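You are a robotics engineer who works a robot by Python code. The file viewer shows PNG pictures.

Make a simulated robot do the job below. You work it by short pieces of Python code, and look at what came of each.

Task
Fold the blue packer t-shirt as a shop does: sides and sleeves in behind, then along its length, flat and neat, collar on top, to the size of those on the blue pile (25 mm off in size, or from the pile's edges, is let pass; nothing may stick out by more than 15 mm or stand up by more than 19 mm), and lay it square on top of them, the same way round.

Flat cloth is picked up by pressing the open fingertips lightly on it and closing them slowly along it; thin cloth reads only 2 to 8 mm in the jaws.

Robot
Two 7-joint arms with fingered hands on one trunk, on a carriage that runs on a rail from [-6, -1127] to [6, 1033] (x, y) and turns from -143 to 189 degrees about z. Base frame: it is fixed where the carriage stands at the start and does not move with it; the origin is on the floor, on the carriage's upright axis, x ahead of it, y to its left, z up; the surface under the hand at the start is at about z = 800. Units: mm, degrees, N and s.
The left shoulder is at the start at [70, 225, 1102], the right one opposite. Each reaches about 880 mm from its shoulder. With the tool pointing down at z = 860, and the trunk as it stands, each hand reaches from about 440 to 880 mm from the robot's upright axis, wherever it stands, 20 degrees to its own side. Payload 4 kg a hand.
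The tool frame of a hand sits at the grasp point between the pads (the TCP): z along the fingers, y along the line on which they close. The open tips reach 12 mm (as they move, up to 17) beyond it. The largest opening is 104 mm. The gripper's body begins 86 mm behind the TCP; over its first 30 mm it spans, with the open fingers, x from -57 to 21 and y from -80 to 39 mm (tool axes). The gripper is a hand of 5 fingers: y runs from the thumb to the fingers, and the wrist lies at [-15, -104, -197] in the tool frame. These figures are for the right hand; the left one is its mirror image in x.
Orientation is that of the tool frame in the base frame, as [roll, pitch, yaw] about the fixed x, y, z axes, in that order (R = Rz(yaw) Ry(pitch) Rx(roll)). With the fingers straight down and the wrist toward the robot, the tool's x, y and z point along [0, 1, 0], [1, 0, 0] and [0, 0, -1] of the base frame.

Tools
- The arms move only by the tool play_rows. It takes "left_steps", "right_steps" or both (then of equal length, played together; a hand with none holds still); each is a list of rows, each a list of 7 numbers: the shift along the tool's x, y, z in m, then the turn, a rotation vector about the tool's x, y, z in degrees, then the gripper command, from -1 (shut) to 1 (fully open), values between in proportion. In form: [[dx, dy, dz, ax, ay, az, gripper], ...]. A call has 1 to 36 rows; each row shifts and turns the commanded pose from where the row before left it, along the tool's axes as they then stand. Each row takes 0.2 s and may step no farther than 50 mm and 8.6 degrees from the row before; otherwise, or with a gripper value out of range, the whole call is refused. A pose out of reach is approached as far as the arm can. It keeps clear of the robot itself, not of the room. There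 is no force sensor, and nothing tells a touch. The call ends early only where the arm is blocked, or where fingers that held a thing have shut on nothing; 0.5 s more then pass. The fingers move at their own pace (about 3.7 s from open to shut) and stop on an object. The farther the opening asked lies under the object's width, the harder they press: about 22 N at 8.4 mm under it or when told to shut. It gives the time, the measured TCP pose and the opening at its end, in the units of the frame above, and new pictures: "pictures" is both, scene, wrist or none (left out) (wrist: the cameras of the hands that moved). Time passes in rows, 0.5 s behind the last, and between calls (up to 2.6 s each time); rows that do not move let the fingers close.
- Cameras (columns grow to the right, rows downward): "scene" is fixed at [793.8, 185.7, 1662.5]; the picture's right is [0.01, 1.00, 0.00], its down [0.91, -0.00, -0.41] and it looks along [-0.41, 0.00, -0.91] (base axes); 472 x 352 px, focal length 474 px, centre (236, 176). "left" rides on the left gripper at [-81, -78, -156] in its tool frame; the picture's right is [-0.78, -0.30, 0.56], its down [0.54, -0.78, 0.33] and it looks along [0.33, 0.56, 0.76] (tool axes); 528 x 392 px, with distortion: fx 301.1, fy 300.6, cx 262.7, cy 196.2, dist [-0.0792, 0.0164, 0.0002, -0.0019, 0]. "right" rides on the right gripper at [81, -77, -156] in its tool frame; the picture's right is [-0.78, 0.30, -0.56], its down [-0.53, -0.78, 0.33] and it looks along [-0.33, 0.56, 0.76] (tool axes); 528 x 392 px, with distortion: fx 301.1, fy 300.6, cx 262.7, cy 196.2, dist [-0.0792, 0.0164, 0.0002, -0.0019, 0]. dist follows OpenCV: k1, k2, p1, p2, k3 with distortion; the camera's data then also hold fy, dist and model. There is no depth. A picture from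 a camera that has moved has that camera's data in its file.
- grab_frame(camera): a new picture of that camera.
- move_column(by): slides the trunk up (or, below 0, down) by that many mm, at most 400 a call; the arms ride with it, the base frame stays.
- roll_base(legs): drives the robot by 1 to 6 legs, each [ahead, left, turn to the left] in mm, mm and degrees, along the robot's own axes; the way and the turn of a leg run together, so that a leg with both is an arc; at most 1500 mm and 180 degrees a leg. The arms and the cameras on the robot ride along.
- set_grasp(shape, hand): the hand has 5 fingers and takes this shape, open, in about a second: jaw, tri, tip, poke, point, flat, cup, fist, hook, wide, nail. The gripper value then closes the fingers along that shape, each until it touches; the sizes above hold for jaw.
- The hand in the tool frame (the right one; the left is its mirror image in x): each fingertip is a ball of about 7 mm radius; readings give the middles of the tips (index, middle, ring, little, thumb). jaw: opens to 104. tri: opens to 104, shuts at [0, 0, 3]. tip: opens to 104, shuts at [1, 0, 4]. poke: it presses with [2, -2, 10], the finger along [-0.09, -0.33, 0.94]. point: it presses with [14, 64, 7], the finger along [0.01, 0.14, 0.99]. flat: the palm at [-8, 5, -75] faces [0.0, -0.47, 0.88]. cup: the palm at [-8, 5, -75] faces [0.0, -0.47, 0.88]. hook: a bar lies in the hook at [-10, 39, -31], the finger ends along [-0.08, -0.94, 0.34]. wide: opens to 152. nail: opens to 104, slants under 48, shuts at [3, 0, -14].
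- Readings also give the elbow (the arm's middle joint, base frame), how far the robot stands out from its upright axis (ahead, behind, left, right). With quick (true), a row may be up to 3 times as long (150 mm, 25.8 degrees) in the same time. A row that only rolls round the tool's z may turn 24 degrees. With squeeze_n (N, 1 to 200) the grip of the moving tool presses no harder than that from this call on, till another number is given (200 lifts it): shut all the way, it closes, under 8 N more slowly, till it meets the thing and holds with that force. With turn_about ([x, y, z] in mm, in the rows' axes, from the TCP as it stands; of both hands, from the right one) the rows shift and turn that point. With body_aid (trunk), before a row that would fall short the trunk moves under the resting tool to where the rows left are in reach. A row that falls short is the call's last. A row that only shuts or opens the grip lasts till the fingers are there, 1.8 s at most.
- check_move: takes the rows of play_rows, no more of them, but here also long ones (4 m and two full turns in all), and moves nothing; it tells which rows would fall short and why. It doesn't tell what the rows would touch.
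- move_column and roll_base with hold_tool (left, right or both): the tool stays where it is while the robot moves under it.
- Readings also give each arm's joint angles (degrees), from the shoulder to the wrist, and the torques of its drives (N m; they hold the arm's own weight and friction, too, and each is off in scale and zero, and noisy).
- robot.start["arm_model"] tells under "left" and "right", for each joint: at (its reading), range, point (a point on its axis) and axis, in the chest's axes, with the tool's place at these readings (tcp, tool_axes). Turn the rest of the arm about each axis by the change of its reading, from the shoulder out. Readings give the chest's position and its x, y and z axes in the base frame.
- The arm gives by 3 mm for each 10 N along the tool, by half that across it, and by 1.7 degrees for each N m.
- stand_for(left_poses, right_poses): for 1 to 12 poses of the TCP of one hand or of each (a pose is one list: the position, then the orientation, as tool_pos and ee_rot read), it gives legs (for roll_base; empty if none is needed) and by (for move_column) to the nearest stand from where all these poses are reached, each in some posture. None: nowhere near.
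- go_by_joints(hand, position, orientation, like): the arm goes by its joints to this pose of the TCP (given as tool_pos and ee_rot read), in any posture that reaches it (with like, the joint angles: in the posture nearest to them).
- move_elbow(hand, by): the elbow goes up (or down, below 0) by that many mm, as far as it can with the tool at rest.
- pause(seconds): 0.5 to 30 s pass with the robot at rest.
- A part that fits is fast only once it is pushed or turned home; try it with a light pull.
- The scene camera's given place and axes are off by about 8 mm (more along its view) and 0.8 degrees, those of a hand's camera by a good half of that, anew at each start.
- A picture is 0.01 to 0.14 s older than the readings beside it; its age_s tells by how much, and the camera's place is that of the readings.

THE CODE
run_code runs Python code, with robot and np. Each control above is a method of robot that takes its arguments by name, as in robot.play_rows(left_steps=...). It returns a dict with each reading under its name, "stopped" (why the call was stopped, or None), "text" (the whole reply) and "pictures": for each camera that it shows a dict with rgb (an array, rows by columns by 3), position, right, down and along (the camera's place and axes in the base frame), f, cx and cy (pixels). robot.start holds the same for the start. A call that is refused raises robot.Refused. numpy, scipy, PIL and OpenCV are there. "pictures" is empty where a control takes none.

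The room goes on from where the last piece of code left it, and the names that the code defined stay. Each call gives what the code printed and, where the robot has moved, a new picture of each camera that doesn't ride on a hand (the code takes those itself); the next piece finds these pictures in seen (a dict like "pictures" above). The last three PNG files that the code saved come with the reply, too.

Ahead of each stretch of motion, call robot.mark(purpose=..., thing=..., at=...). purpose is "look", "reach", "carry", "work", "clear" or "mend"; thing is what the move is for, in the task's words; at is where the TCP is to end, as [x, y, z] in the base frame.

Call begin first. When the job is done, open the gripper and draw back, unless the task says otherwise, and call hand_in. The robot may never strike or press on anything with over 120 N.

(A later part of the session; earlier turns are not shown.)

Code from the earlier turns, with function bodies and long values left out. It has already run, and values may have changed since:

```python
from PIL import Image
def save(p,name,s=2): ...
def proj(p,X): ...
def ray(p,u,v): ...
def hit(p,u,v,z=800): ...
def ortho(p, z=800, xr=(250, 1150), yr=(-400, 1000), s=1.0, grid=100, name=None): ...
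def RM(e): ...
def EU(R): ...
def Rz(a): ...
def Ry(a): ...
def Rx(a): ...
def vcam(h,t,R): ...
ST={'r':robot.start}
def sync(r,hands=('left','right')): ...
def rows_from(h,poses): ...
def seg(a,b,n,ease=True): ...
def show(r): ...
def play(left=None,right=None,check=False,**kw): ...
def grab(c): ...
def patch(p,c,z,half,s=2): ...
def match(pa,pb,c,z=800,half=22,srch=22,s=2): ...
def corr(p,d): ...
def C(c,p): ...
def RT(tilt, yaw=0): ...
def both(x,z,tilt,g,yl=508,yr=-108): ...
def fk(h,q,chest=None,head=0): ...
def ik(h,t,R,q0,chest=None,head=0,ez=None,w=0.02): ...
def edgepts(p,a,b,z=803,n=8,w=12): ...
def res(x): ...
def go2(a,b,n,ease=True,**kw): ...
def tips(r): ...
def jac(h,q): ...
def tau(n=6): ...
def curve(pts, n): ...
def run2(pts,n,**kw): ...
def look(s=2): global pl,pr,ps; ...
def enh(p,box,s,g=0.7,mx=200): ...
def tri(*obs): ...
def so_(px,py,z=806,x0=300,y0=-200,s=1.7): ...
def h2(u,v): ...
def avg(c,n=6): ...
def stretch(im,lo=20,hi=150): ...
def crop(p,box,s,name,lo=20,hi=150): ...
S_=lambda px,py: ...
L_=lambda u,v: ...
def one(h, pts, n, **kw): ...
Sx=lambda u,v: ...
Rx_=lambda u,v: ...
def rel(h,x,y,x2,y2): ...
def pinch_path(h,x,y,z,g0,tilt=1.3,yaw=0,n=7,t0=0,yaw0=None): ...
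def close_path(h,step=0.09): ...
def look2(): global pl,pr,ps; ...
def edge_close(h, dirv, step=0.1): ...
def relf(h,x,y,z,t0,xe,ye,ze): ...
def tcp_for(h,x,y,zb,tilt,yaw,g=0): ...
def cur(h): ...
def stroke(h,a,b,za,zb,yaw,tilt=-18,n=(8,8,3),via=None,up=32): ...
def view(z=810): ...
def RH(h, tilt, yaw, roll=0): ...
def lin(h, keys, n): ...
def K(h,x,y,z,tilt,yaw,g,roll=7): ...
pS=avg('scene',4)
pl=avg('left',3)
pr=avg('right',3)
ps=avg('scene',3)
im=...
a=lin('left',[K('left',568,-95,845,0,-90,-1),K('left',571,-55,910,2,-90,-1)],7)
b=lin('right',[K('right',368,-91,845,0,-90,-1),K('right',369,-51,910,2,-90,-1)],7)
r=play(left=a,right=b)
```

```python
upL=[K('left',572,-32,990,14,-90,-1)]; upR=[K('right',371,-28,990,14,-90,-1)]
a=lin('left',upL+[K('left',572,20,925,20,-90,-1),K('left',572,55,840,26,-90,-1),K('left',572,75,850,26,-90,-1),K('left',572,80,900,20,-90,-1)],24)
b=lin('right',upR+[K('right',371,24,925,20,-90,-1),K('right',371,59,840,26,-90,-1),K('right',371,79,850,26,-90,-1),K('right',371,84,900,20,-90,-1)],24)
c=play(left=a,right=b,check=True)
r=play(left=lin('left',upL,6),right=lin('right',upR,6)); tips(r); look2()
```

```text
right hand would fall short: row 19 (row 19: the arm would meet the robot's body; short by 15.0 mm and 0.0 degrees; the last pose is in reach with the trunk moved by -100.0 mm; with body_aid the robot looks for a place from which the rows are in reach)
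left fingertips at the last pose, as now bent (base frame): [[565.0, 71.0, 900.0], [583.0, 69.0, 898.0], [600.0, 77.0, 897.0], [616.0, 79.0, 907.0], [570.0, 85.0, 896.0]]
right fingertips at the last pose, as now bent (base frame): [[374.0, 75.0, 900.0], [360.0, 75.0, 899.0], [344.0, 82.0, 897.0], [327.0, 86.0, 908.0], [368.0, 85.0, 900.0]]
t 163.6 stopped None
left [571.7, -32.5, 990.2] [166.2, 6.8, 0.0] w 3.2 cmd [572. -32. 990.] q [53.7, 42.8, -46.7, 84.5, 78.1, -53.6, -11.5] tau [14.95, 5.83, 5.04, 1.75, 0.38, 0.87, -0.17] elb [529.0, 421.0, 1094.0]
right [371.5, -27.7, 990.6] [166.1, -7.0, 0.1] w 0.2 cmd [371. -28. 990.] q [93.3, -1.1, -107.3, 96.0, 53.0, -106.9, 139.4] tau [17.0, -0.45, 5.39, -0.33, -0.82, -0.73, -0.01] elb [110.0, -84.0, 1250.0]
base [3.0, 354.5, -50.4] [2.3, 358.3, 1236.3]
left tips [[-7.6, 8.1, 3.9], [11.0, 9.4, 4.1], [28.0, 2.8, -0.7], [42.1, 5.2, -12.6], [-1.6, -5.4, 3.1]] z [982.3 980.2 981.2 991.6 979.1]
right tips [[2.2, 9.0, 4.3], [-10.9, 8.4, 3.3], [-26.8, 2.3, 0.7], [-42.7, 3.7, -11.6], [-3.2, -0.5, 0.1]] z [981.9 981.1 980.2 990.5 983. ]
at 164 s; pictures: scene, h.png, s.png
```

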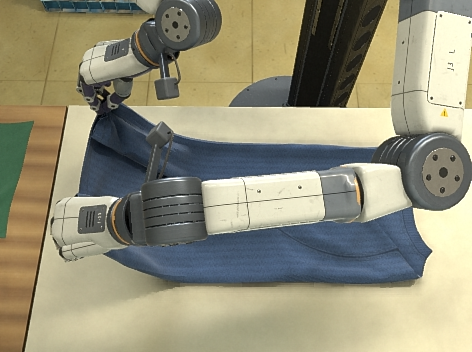

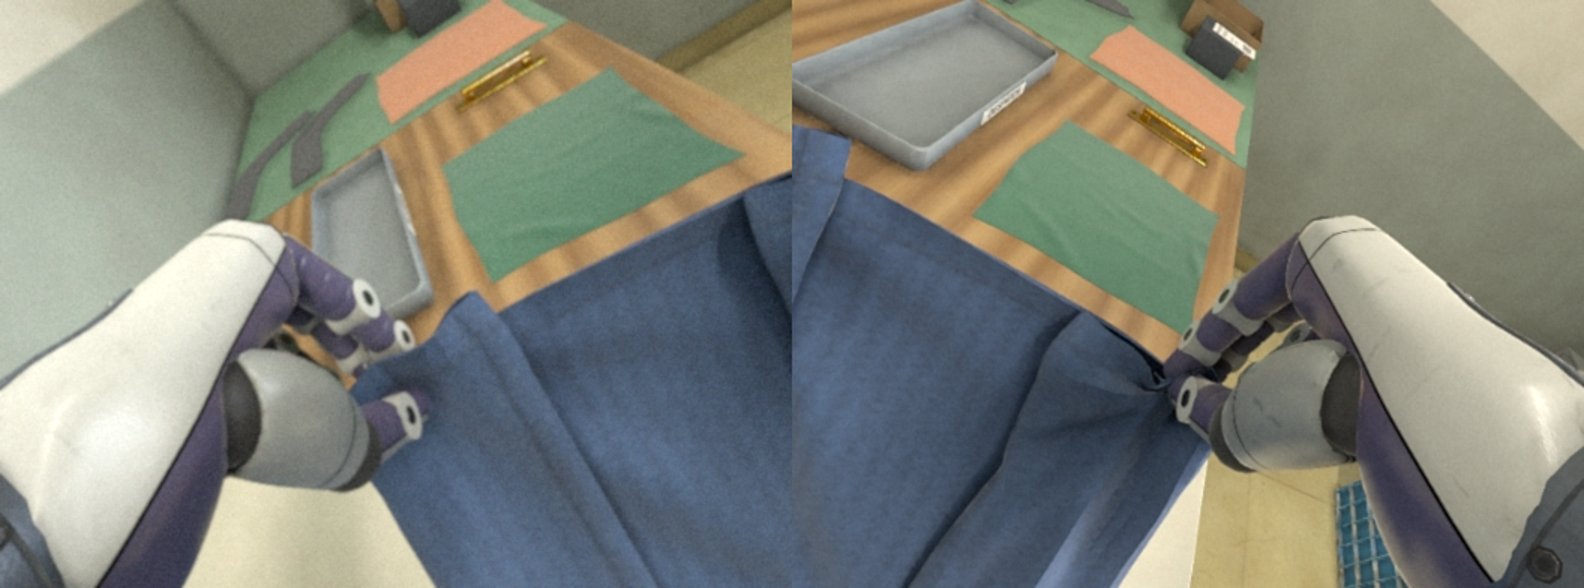

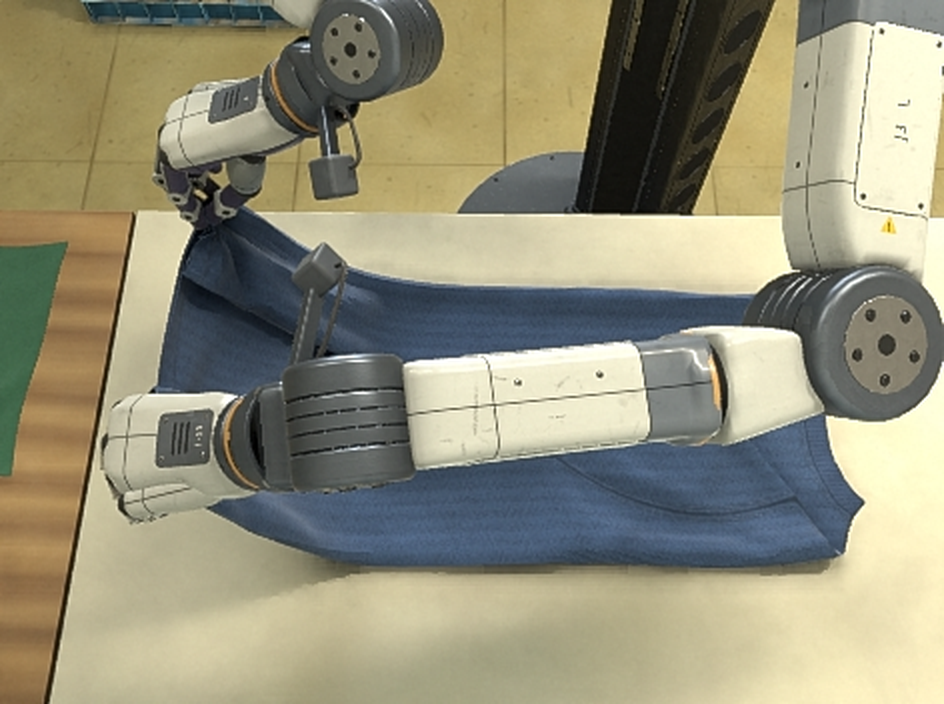

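```python
def rail(dy,turn=0):
    hd=np.radians(ST['r']['robot x, y, heading'][2]+turn/2); k=1 if turn==0 else np.radians(turn/2)/np.sin(np.radians(turn/2))
    return [float(dy*np.sin(hd)*k),float(dy*np.cos(hd)*k),float(turn)]
r=robot.roll_base(legs=[rail(462)]); sync(r); show(r); tips(r); view()
```

```text
t 167.0 stopped None
left [572.7, 430.0, 989.3] [166.3, 6.9, -0.2] w 3.2 cmd [572.7 430.  989.3] q [53.7, 42.8, -46.7, 84.4, 78.2, -53.6, -11.6] tau [15.44, 6.25, 4.95, 1.7, 0.32, 0.81, -0.14] elb [531.0, 885.0, 1094.0]
right [372.1, 435.6, 990.0] [166.1, -7.0, -0.1] w 0.2 cmd [372.1 435.6 990. ] q [93.3, -1.0, -107.3, 96.1, 53.0, -107.0, 139.4] tau [15.99, 0.37, 6.15, 0.72, -0.6, -0.58, 0.02] elb [110.0, 381.0, 1250.0]
base [2.9, 820.6, -50.8] [4.8, 822.6, 1236.3]
left tips [[-7.6, 8.1, 3.9], [11.6, 9.5, 3.8], [28.0, 2.8, -0.7], [42.1, 5.2, -12.6], [-1.0, -6.3, 1.5]] z [981.4 979.5 980.3 990.6 979.5]
right tips [[2.2, 9.0, 4.3], [-10.9, 8.4, 3.3], [-26.8, 2.3, 0.7], [-42.7, 3.7, -11.6], [-3.2, -0.5, 0.1]] z [981.3 980.5 979.6 989.9 982.4]
at 167 s; pictures: scene, h.png, s.png
```

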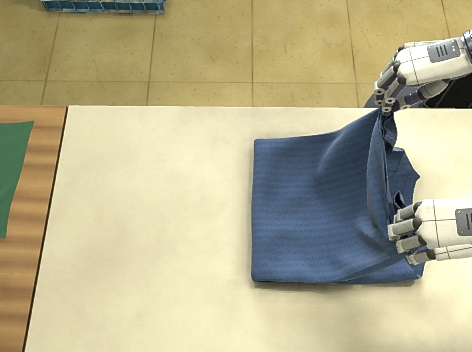

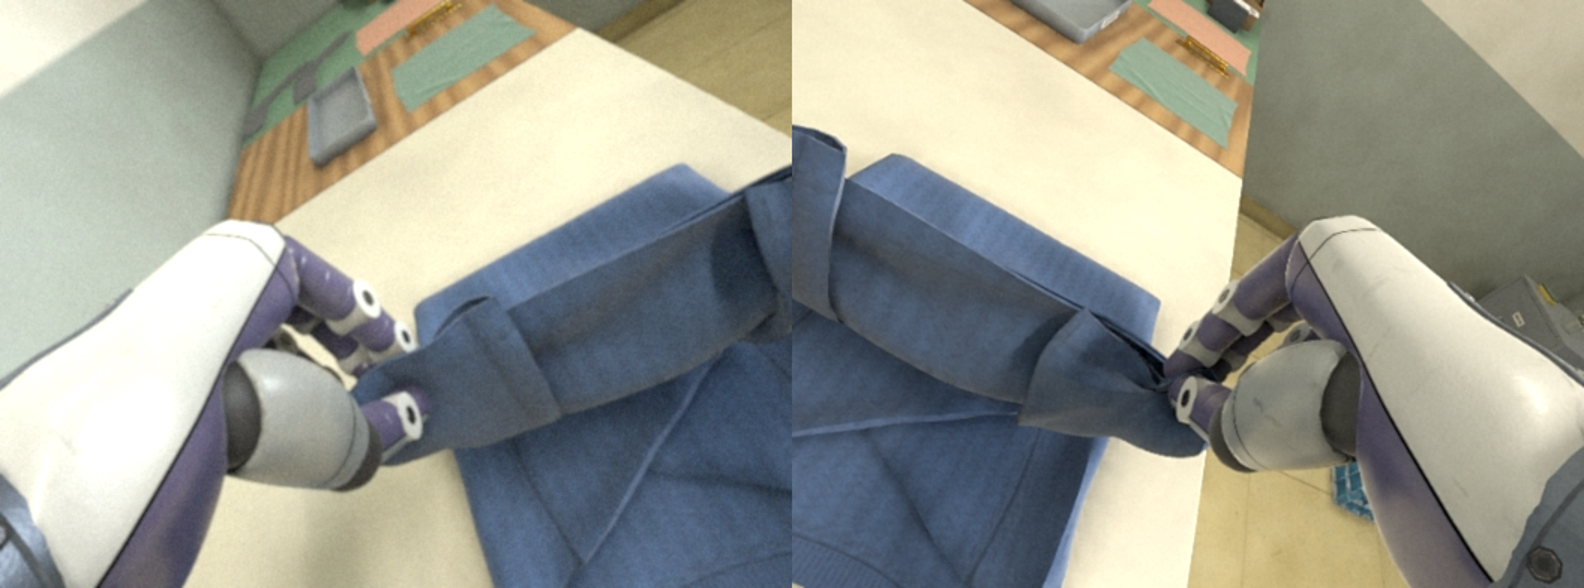

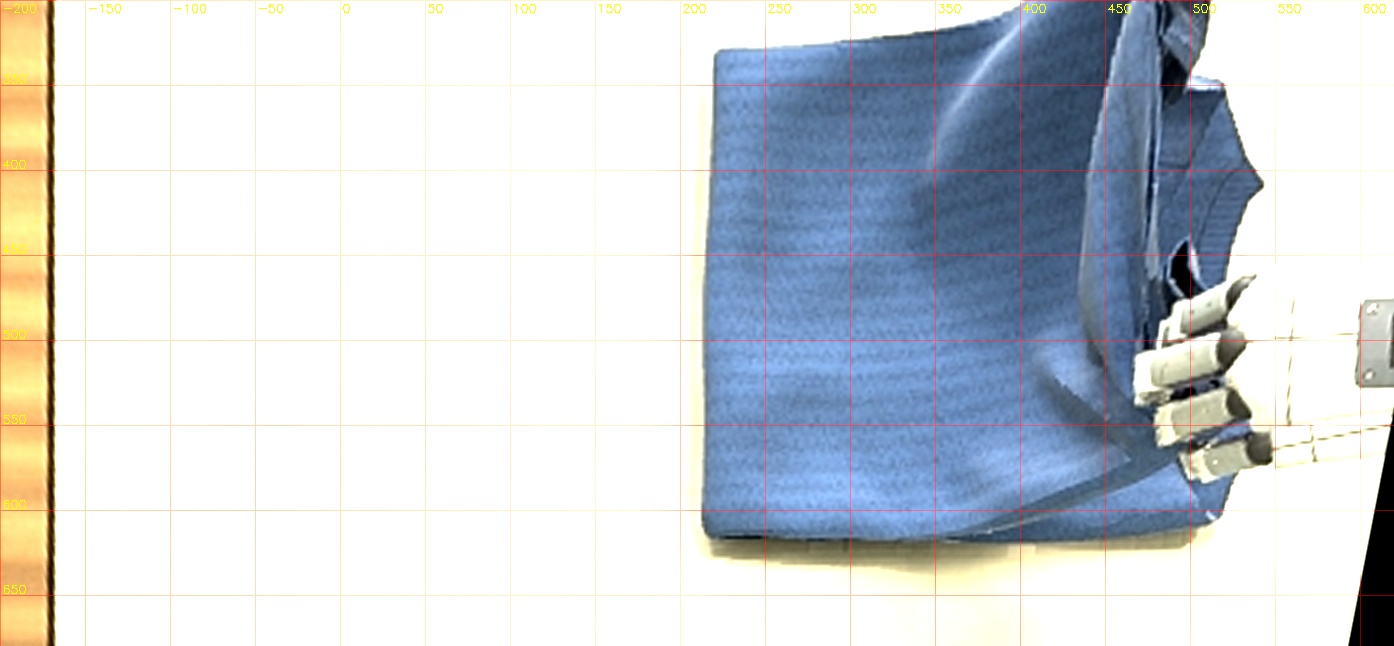

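```python
a=lin('left',[K('left',573,462,925,18,-90,-1),K('left',573,486,850,24,-90,-1)],10)
b=lin('right',[K('right',372,465,925,18,-90,-1),K('right',372,487,850,24,-90,-1)],10)
c=play(left=a,right=b,check=True)
def view(z=825,xr=(290,670),yr=(130,620),s=2.2):
    look2(); Image.fromarray(stretch(ortho(C('scene',ps),z=z,xr=xr,yr=yr,s=s,grid=25),15,170)).save('s.png')
if 'every row' in c['text']:
    r=play(left=a,right=b); tips(r); view()
```

```text
every row is in reach
left fingertips at the last pose, as now bent (base frame): [[566.0, 478.0, 851.0], [584.0, 477.0, 849.0], [601.0, 484.0, 848.0], [616.0, 487.0, 858.0], [571.0, 492.0, 847.0]]
right fingertips at the last pose, as now bent (base frame): [[373.0, 478.0, 851.0], [360.0, 478.0, 849.0], [345.0, 486.0, 847.0], [327.0, 490.0, 858.0], [368.0, 488.0, 850.0]]
t 170.3 stopped None
left [573.0, 487.2, 850.8] [155.9, 6.8, 0.3] w 3.5 cmd [573. 486. 850.] q [29.0, 45.6, -39.6, 83.1, 92.0, -31.1, -38.3] tau [12.0, 10.01, 4.39, 2.41, 0.34, 0.7, -0.09] elb [488.0, 959.0, 1029.0]
right [371.8, 488.4, 851.1] [155.7, -6.9, 0.0] w 0.2 cmd [372. 487. 850.] q [67.0, -11.5, -112.7, 80.3, 26.7, -115.2, 141.3] tau [14.4, -3.65, 4.68, 2.12, -0.7, -0.69, 0.09] elb [132.0, 450.0, 1102.0]
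base [2.0, 825.0, -50.4] [4.5, 824.8, 1237.2]
left tips [[-7.6, 8.1, 3.9], [11.6, 9.5, 3.8], [28.0, 2.8, -0.7], [42.1, 5.2, -12.6], [-1.2, -6.2, 0.6]] z [844.4 842.8 842.3 852.3 840.9]
right tips [[1.4, 7.6, 4.4], [-10.9, 8.4, 3.3], [-26.8, 2.3, 0.7], [-42.7, 3.7, -11.6], [-3.2, -0.5, 0.1]] z [843.4 843.2 841.2 851.  843.4]
at 170 s; pictures: scene, h.png, s.png
```

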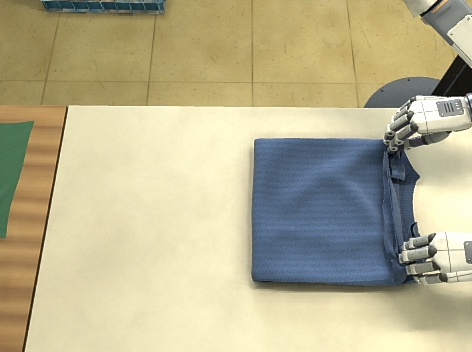

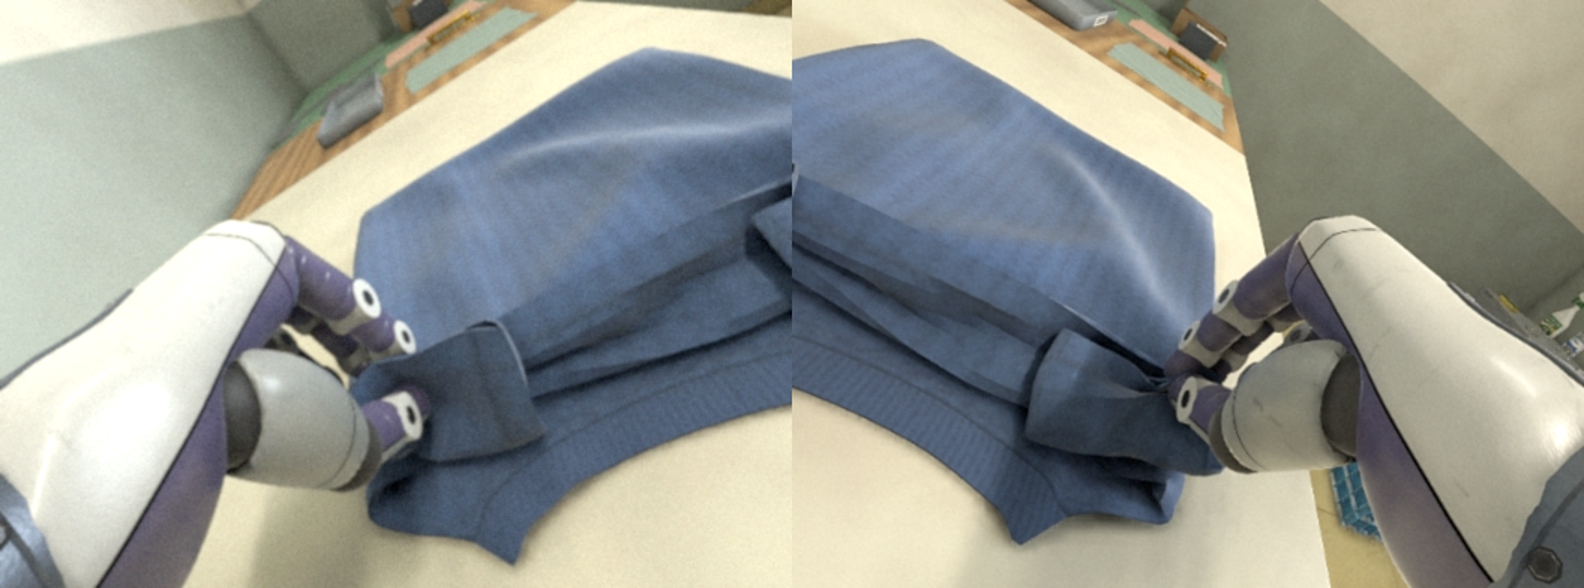

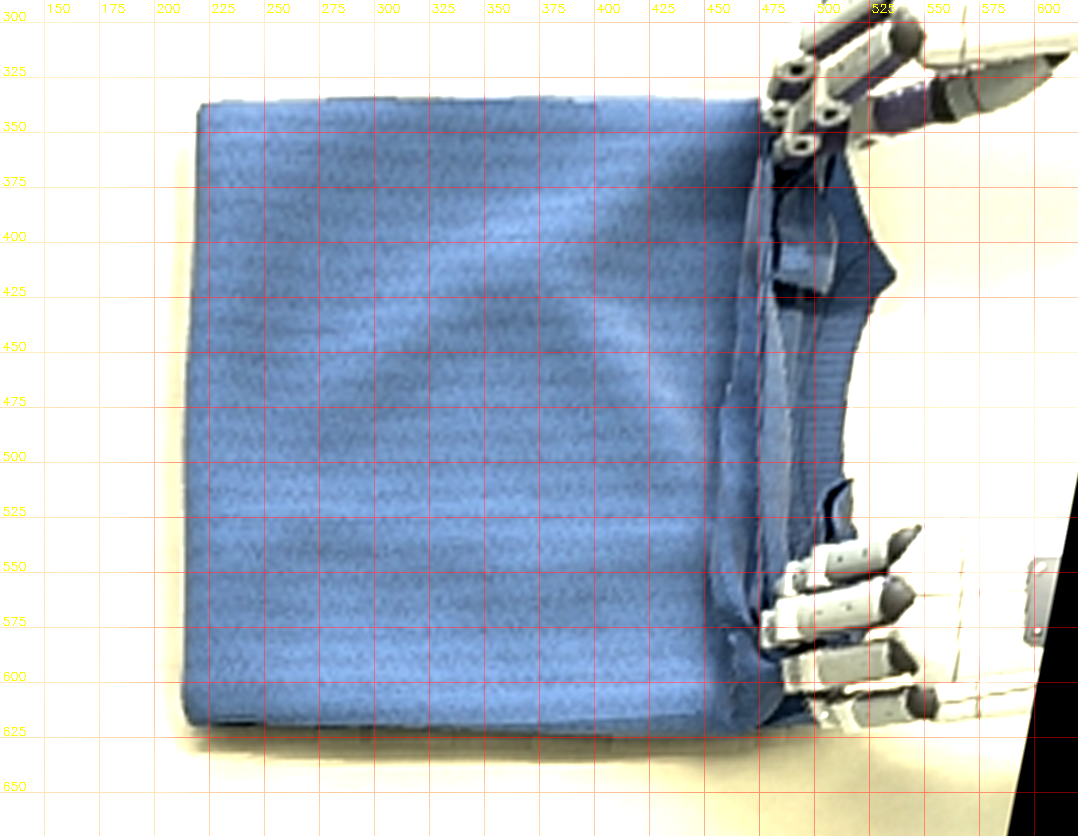

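```python
robot.mark(purpose='mend',thing='blue packer t-shirt: shift the length fold outward',at=[573,105,1050])
a=lin('left',[K('left',573,420,940,20,-90,-1),K('left',573,340,1015,18,-90,-1),K('left',573,285,1050,18,-90,-1)],12)
b=lin('right',[K('right',372,420,940,20,-90,-1),K('right',372,340,1015,18,-90,-1),K('right',372,285,1050,18,-90,-1)],12)
c=play(left=a,right=b,check=True)
if 'every row' in c['text']:
    r=play(left=a,right=b)
    r=robot.roll_base(legs=[rail(-175)]); sync(r); show(r); view(z=810,yr=(0,620),s=1.8)
```

```text
every row is in reach
left fingertips at the last pose, as now bent (base frame): [[566.0, 278.0, 1051.0], [584.0, 277.0, 1049.0], [601.0, 283.0, 1049.0], [616.0, 285.0, 1059.0], [572.0, 292.0, 1048.0]]
right fingertips at the last pose, as now bent (base frame): [[373.0, 277.0, 1050.0], [361.0, 276.0, 1049.0], [345.0, 284.0, 1047.0], [327.0, 287.0, 1058.0], [368.0, 286.0, 1051.0]]
t 173.6 stopped None
left [572.5, 285.8, 1051.0] [162.1, 6.9, 0.0] w 3.5 cmd [ 573.  285. 1050.] q [69.7, 20.4, -49.0, 54.4, 76.6, -52.7, -18.5] tau [19.45, 1.62, 3.74, 2.36, 0.3, 0.94, -0.07] elb [499.0, 742.0, 1139.0]
right [371.6, 286.8, 1050.9] [161.8, -6.9, -0.1] w 0.2 cmd [ 372.  285. 1050.] q [90.7, 13.4, -97.1, 89.2, 38.5, -102.6, 116.0] tau [17.85, 0.83, 6.29, 0.08, -0.9, -0.26, -0.02] elb [42.0, 331.0, 1241.0]
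base [2.0, 825.0, -50.4] [4.5, 824.6, 1238.9]
t 176.2 stopped None
left [571.6, 111.0, 1052.0] [162.0, 6.8, 0.0] w 3.5 cmd [ 571.6  111.  1052. ] q [69.7, 20.4, -49.0, 54.4, 76.6, -52.7, -18.5] tau [19.13, 2.15, 3.82, 2.66, 0.36, 0.98, -0.11] elb [499.0, 566.0, 1139.0]
right [370.6, 111.9, 1051.5] [161.9, -6.9, 0.0] w 0.2 cmd [ 370.6  111.9 1051.5] q [90.7, 13.4, -97.0, 89.2, 38.5, -102.5, 115.9] tau [18.07, 0.04, 6.42, 0.1, -0.96, -0.24, -0.12] elb [41.0, 155.0, 1241.0]
base [3.6, 645.7, -50.8] [3.6, 650.0, 1239.0]
at 177 s; pictures: scene, h.png, s.png
```

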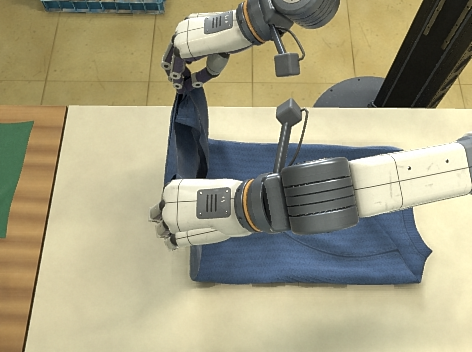

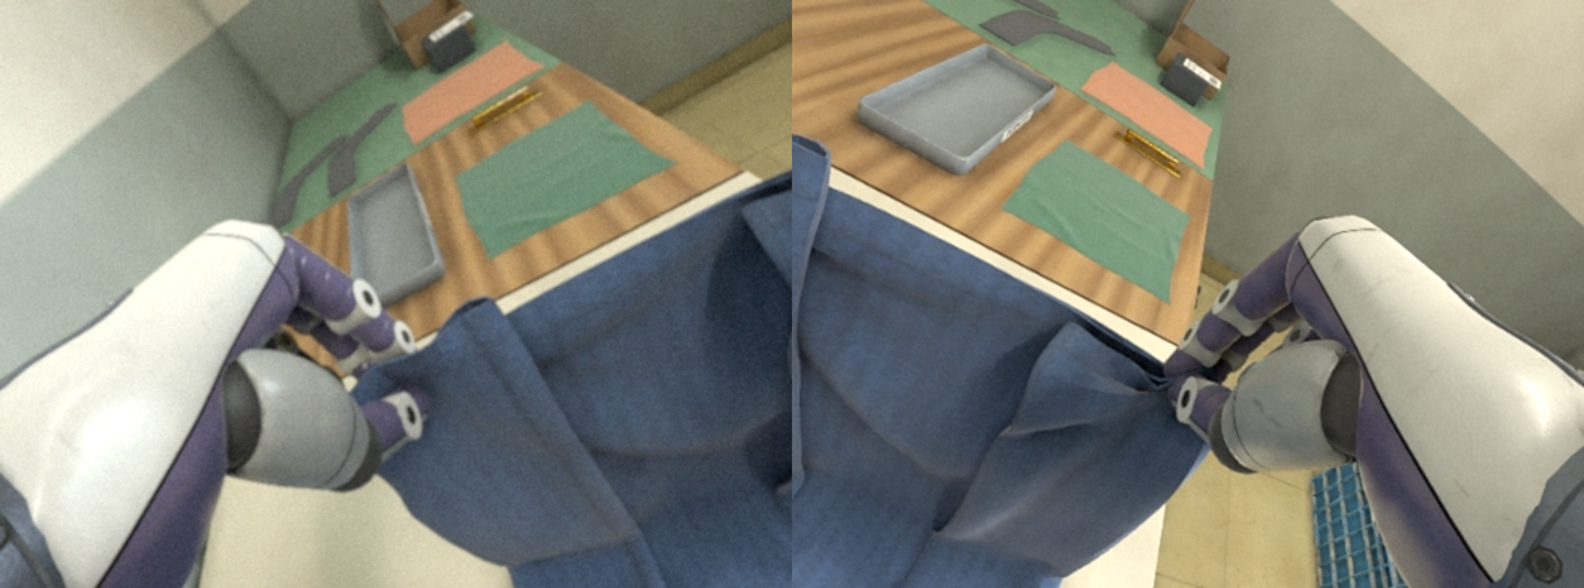

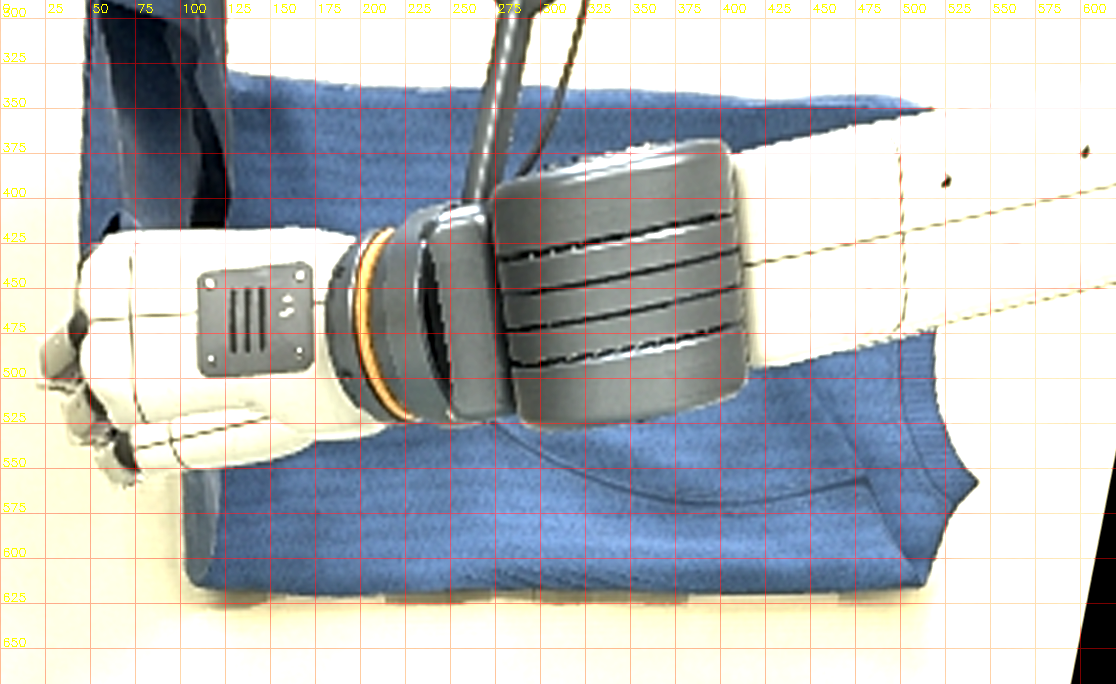

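```python
robot.mark(purpose='work',thing='blue packer t-shirt: fold it along its length, hem up to the shoulders',at=[573,490,840])
a=lin('left',[K('left',572,116,1035,18,-90,-1)],2); b=lin('right',[K('right',371,116,1035,18,-90,-1)],2)
r=play(left=a,right=b)
r=robot.roll_base(legs=[rail(172)]); sync(r); show(r)
a=lin('left',[K('left',573,355,955,20,-90,-1),K('left',573,420,895,22,-90,-1),K('left',573,462,862,24,-90,-1)],12)
b=lin('right',[K('right',372,355,955,20,-90,-1),K('right',372,420,895,22,-90,-1),K('right',372,462,862,24,-90,-1)],12)
c=play(left=a,right=b,check=True)
if 'every row' in c['text']:
    r=play(left=a,right=b); view()
```

```text
t 179.1 stopped None
left [572.8, 116.2, 1034.0] [162.0, 6.8, 0.0] w 3.5 cmd [ 572.  116. 1035.] q [67.6, 21.3, -48.7, 55.7, 76.5, -51.6, -19.1] tau [18.39, 2.47, 3.95, 2.65, 0.38, 0.9, -0.12] elb [499.0, 573.0, 1128.0]
right [371.2, 114.8, 1034.2] [161.9, -6.9, 0.0] w 0.2 cmd [ 371.  116. 1035.] q [89.0, 13.0, -97.6, 89.1, 37.2, -102.3, 117.2] tau [18.54, 0.08, 5.93, 0.58, -0.88, -0.33, -0.01] elb [43.0, 156.0, 1230.0]
base [3.6, 645.5, -50.8] [3.9, 648.8, 1238.9]
t 181.4 stopped None
left [573.8, 286.9, 1033.4] [162.1, 6.9, 0.0] w 3.5 cmd [ 573.8  286.9 1033.4] q [67.6, 21.3, -48.7, 55.7, 76.5, -51.6, -19.1] tau [19.01, 1.69, 3.91, 2.37, 0.39, 0.9, -0.12] elb [500.0, 745.0, 1128.0]
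right [372.3, 285.5, 1033.7] [162.0, -6.9, 0.0] w 0.2 cmd [ 372.3  285.5 1033.7] q [89.0, 13.0, -97.7, 89.1, 37.2, -102.3, 117.2] tau [19.0, 0.21, 6.43, 0.32, -0.88, -0.28, 0.04] elb [44.0, 328.0, 1230.0]
base [6.4, 822.4, -50.6] [5.0, 819.3, 1238.9]
every row is in reach
left fingertips at the last pose, as now bent (base frame): [[566.0, 453.0, 863.0], [584.0, 453.0, 861.0], [601.0, 460.0, 860.0], [616.0, 463.0, 870.0], [572.0, 467.0, 858.0]]
right fingertips at the last pose, as now bent (base frame): [[374.0, 454.0, 862.0], [361.0, 453.0, 861.0], [345.0, 460.0, 859.0], [328.0, 465.0, 869.0], [369.0, 463.0, 862.0]]
t 184.9 stopped None
left [572.9, 462.7, 862.4] [155.9, 7.0, -0.1] w 3.5 cmd [573. 462. 862.] q [31.6, 42.9, -39.3, 81.3, 89.3, -33.3, -36.3] tau [12.97, 9.34, 4.28, 2.56, 0.35, 0.68, -0.08] elb [489.0, 936.0, 1028.0]
right [372.7, 463.3, 862.1] [156.1, -7.0, 0.2] w 0.2 cmd [372. 462. 862.] q [66.6, -8.0, -109.1, 82.0, 23.0, -114.9, 137.3] tau [14.72, -3.28, 4.52, 2.03, -0.6, -0.61, -0.01] elb [119.0, 431.0, 1101.0]
base [6.4, 822.5, -50.6] [4.8, 820.5, 1239.1]
at 186 s; pictures: scene, h.png, s.png
```

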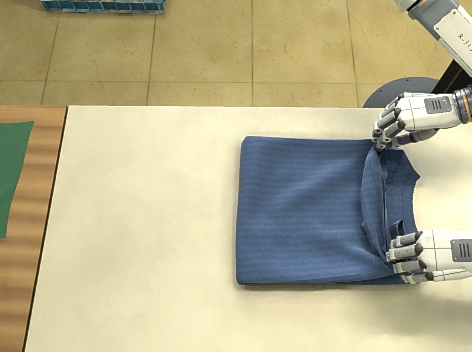

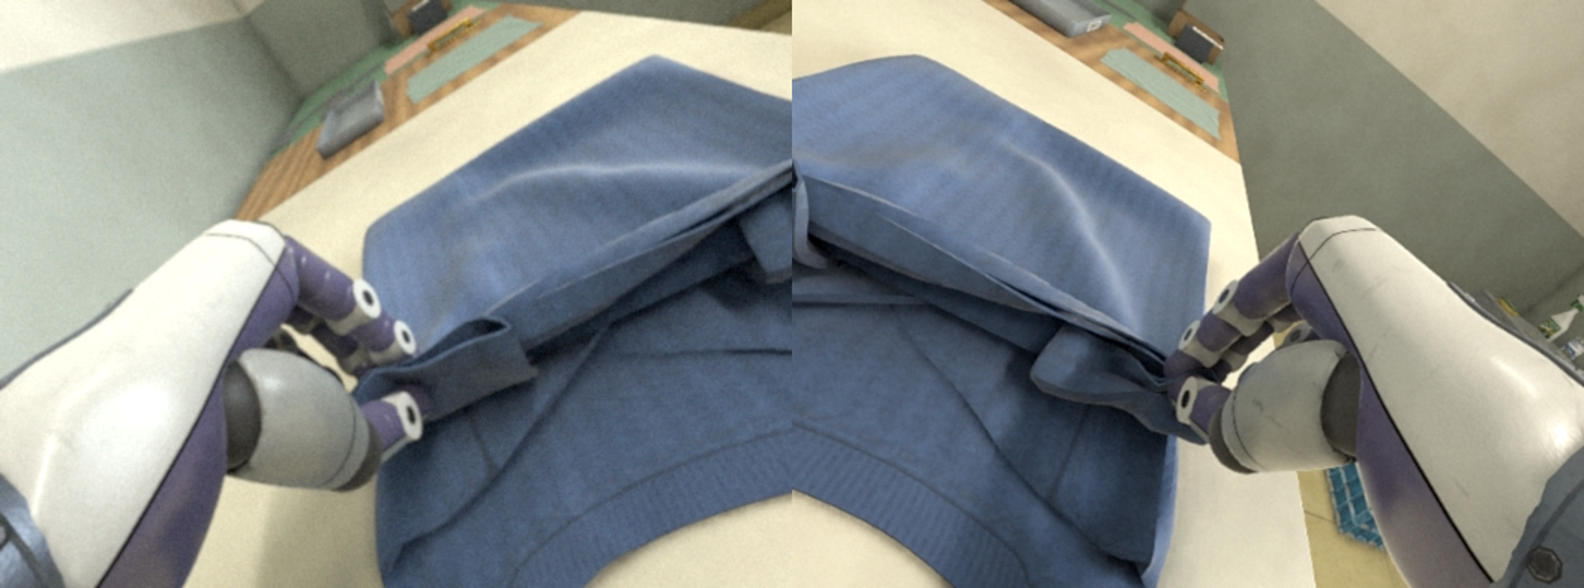

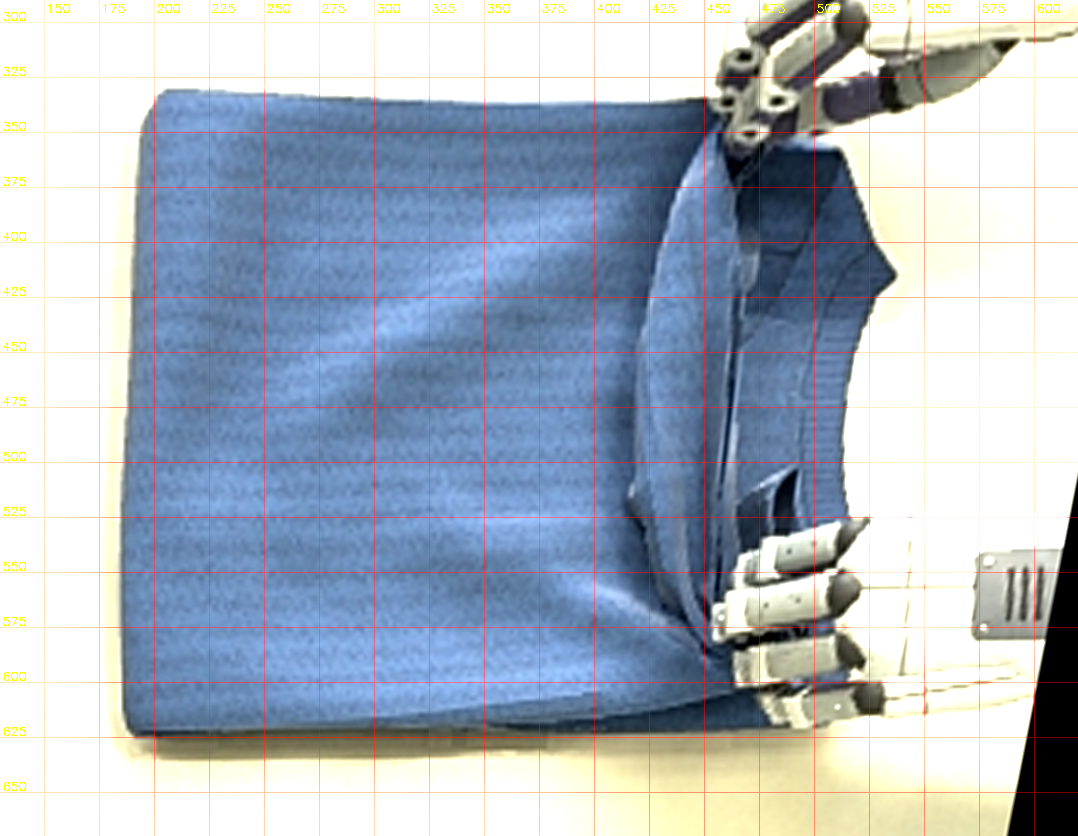

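```python
r=robot.roll_base(legs=[rail(70)],hold_tool='both'); sync(r); show(r)
a=lin('left',[K('left',575,484,846,26,-90,-1),K('left',576,494,836,28,-90,-1)],6)
b=lin('right',[K('right',372,484,846,26,-90,-1),K('right',371,494,836,28,-90,-1)],6)
c=play(left=a,right=b,check=True)
if 'every row' in c['text']:
    r=play(left=a,right=b); tips(r); view()
```

```text
t 188.1 stopped None
left [572.9, 462.9, 862.2] [156.0, 7.0, -0.2] w 3.5 cmd [572.9 462.9 862.2] q [40.5, 32.9, -43.2, 69.0, 86.7, -34.2, -37.1] tau [14.79, 6.5, 4.09, 2.85, 0.4, 0.77, -0.09] elb [485.0, 934.0, 1026.0]
right [372.7, 462.9, 862.2] [155.7, -6.9, -0.3] w 0.2 cmd [372.7 462.9 862.2] q [68.9, -1.4, -108.4, 80.7, 21.5, -108.1, 133.6] tau [15.78, -2.22, 4.64, 2.27, -0.81, -0.76, 0.02] elb [96.0, 469.0, 1111.0]
base [2.7, 888.9, -51.0] [4.9, 891.1, 1239.4]
every row is in reach
left fingertips at the last pose, as now bent (base frame): [[569.0, 485.0, 837.0], [587.0, 484.0, 835.0], [604.0, 491.0, 834.0], [619.0, 495.0, 844.0], [575.0, 499.0, 832.0]]
right fingertips at the last pose, as now bent (base frame): [[373.0, 485.0, 836.0], [360.0, 484.0, 835.0], [344.0, 492.0, 833.0], [327.0, 497.0, 843.0], [368.0, 495.0, 835.0]]
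t 189.7 stopped None
left [576.2, 494.0, 835.5] [152.0, 7.1, -0.1] w 3.5 cmd [576. 494. 836.] q [32.6, 34.4, -37.5, 70.4, 95.5, -31.4, -49.7] tau [12.89, 7.69, 4.1, 2.75, 0.48, 0.51, -0.17] elb [471.0, 965.0, 1005.0]
right [371.5, 494.0, 836.1] [151.9, -7.1, 0.3] w 0.2 cmd [371. 494. 836.] q [58.5, -4.5, -104.0, 76.5, 7.2, -112.5, 129.6] tau [14.38, -3.79, 4.44, 3.53, -0.62, -0.54, -0.01] elb [92.0, 503.0, 1058.0]
base [2.7, 889.0, -51.0] [5.0, 890.8, 1238.7]
left tips [[-7.6, 8.1, 3.9], [11.6, 9.5, 3.8], [28.0, 2.8, -0.7], [42.1, 5.2, -12.6], [-0.5, -6.6, 0.7]] z [829.8 828.2 827.  836.8 824.9]
right tips [[1.4, 7.6, 4.4], [-10.9, 8.4, 3.3], [-26.8, 2.3, 0.7], [-42.7, 3.7, -11.6], [-2.3, -0.6, -0.1]] z [829.  828.8 826.2 835.7 828.6]
at 192 s; pictures: scene, h.png, s.png
```

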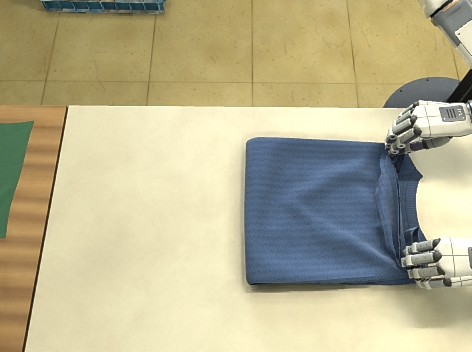

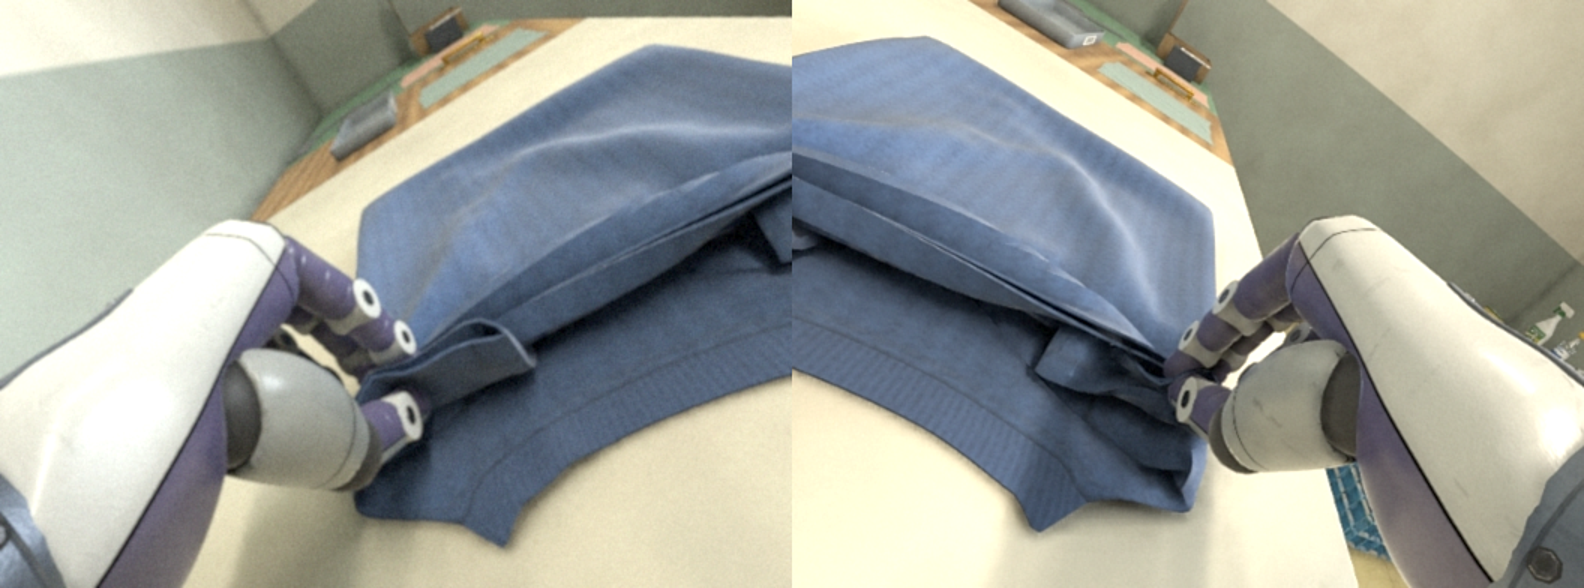

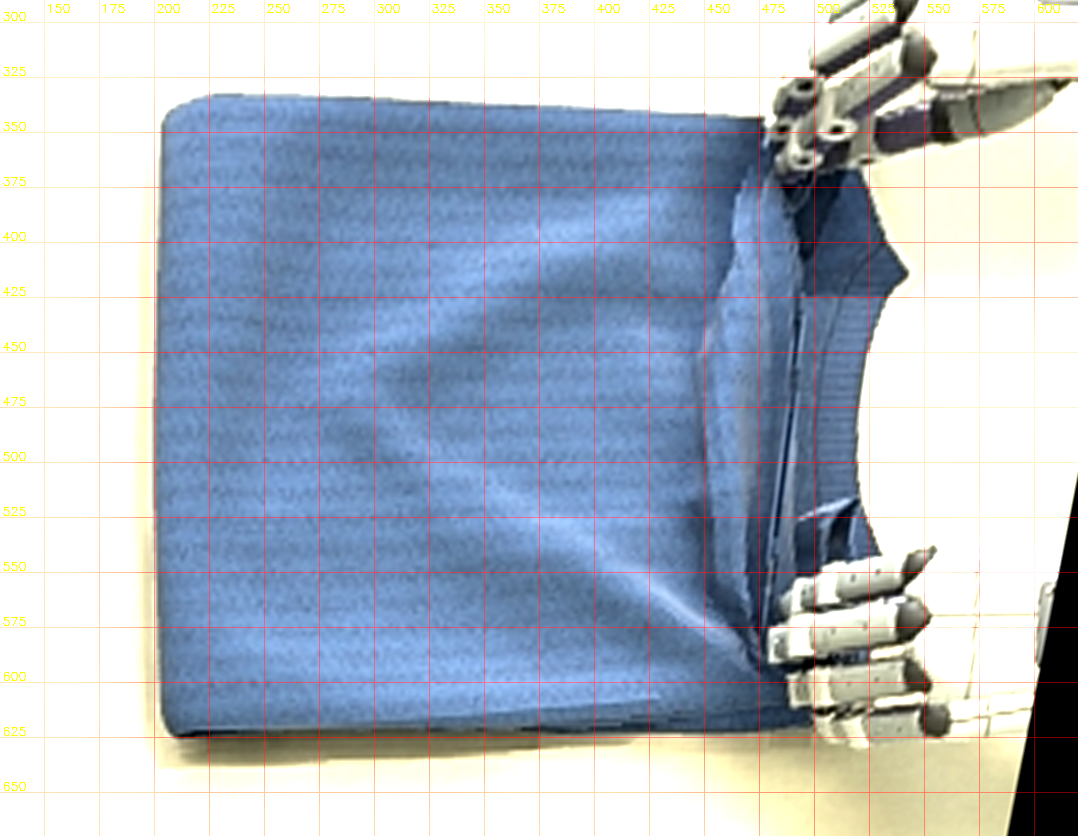

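```python
robot.mark(purpose='clear',thing='blue packer t-shirt, hem',at=[576,510,900])
def relh(h,x):
    p=[K(h,x,494+dy,836+dz,28,-90,g) for dy,dz,g in [(1,0,-0.8),(4,2,-0.6),(7,5,-0.45),(10,10,-0.35),(13,18,-0.3),(15,32,-0.3),(16,50,-0.3),(16,64,-0.3)]]
    return p
a=relh('left',576); b=relh('right',371)
c=play(left=a,right=b,check=True)
if 'every row' in c['text']:
    r=play(left=a,right=b); view()
```

```text
every row is in reach
left fingertips at the last pose, as now bent (base frame): [[569.0, 501.0, 901.0], [587.0, 500.0, 899.0], [604.0, 507.0, 898.0], [619.0, 511.0, 908.0], [575.0, 514.0, 896.0]]
right fingertips at the last pose, as now bent (base frame): [[373.0, 501.0, 900.0], [360.0, 500.0, 899.0], [344.0, 507.0, 897.0], [327.0, 513.0, 907.0], [368.0, 511.0, 899.0]]
t 194.5 stopped None
left [575.4, 509.6, 899.5] [152.1, 7.1, 0.0] w 36.1 cmd [576. 510. 900.] q [34.5, 42.1, -39.2, 82.0, 89.3, -32.3, -34.3] tau [13.3, 9.62, 4.76, 2.77, 0.47, 0.78, -0.16] elb [494.0, 994.0, 1033.0]
right [370.9, 509.5, 900.0] [152.0, -7.0, 0.2] w 36.1 cmd [371. 510. 900.] q [37.6, -5.8, -72.5, 85.3, -33.0, -114.9, 96.5] tau [12.92, -6.97, 2.56, 5.67, -1.04, -0.03, 0.1] elb [50.0, 566.0, 977.0]
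base [2.7, 889.0, -51.0] [4.9, 890.9, 1239.4]
at 194 s; pictures: scene, h.png, s.png
```

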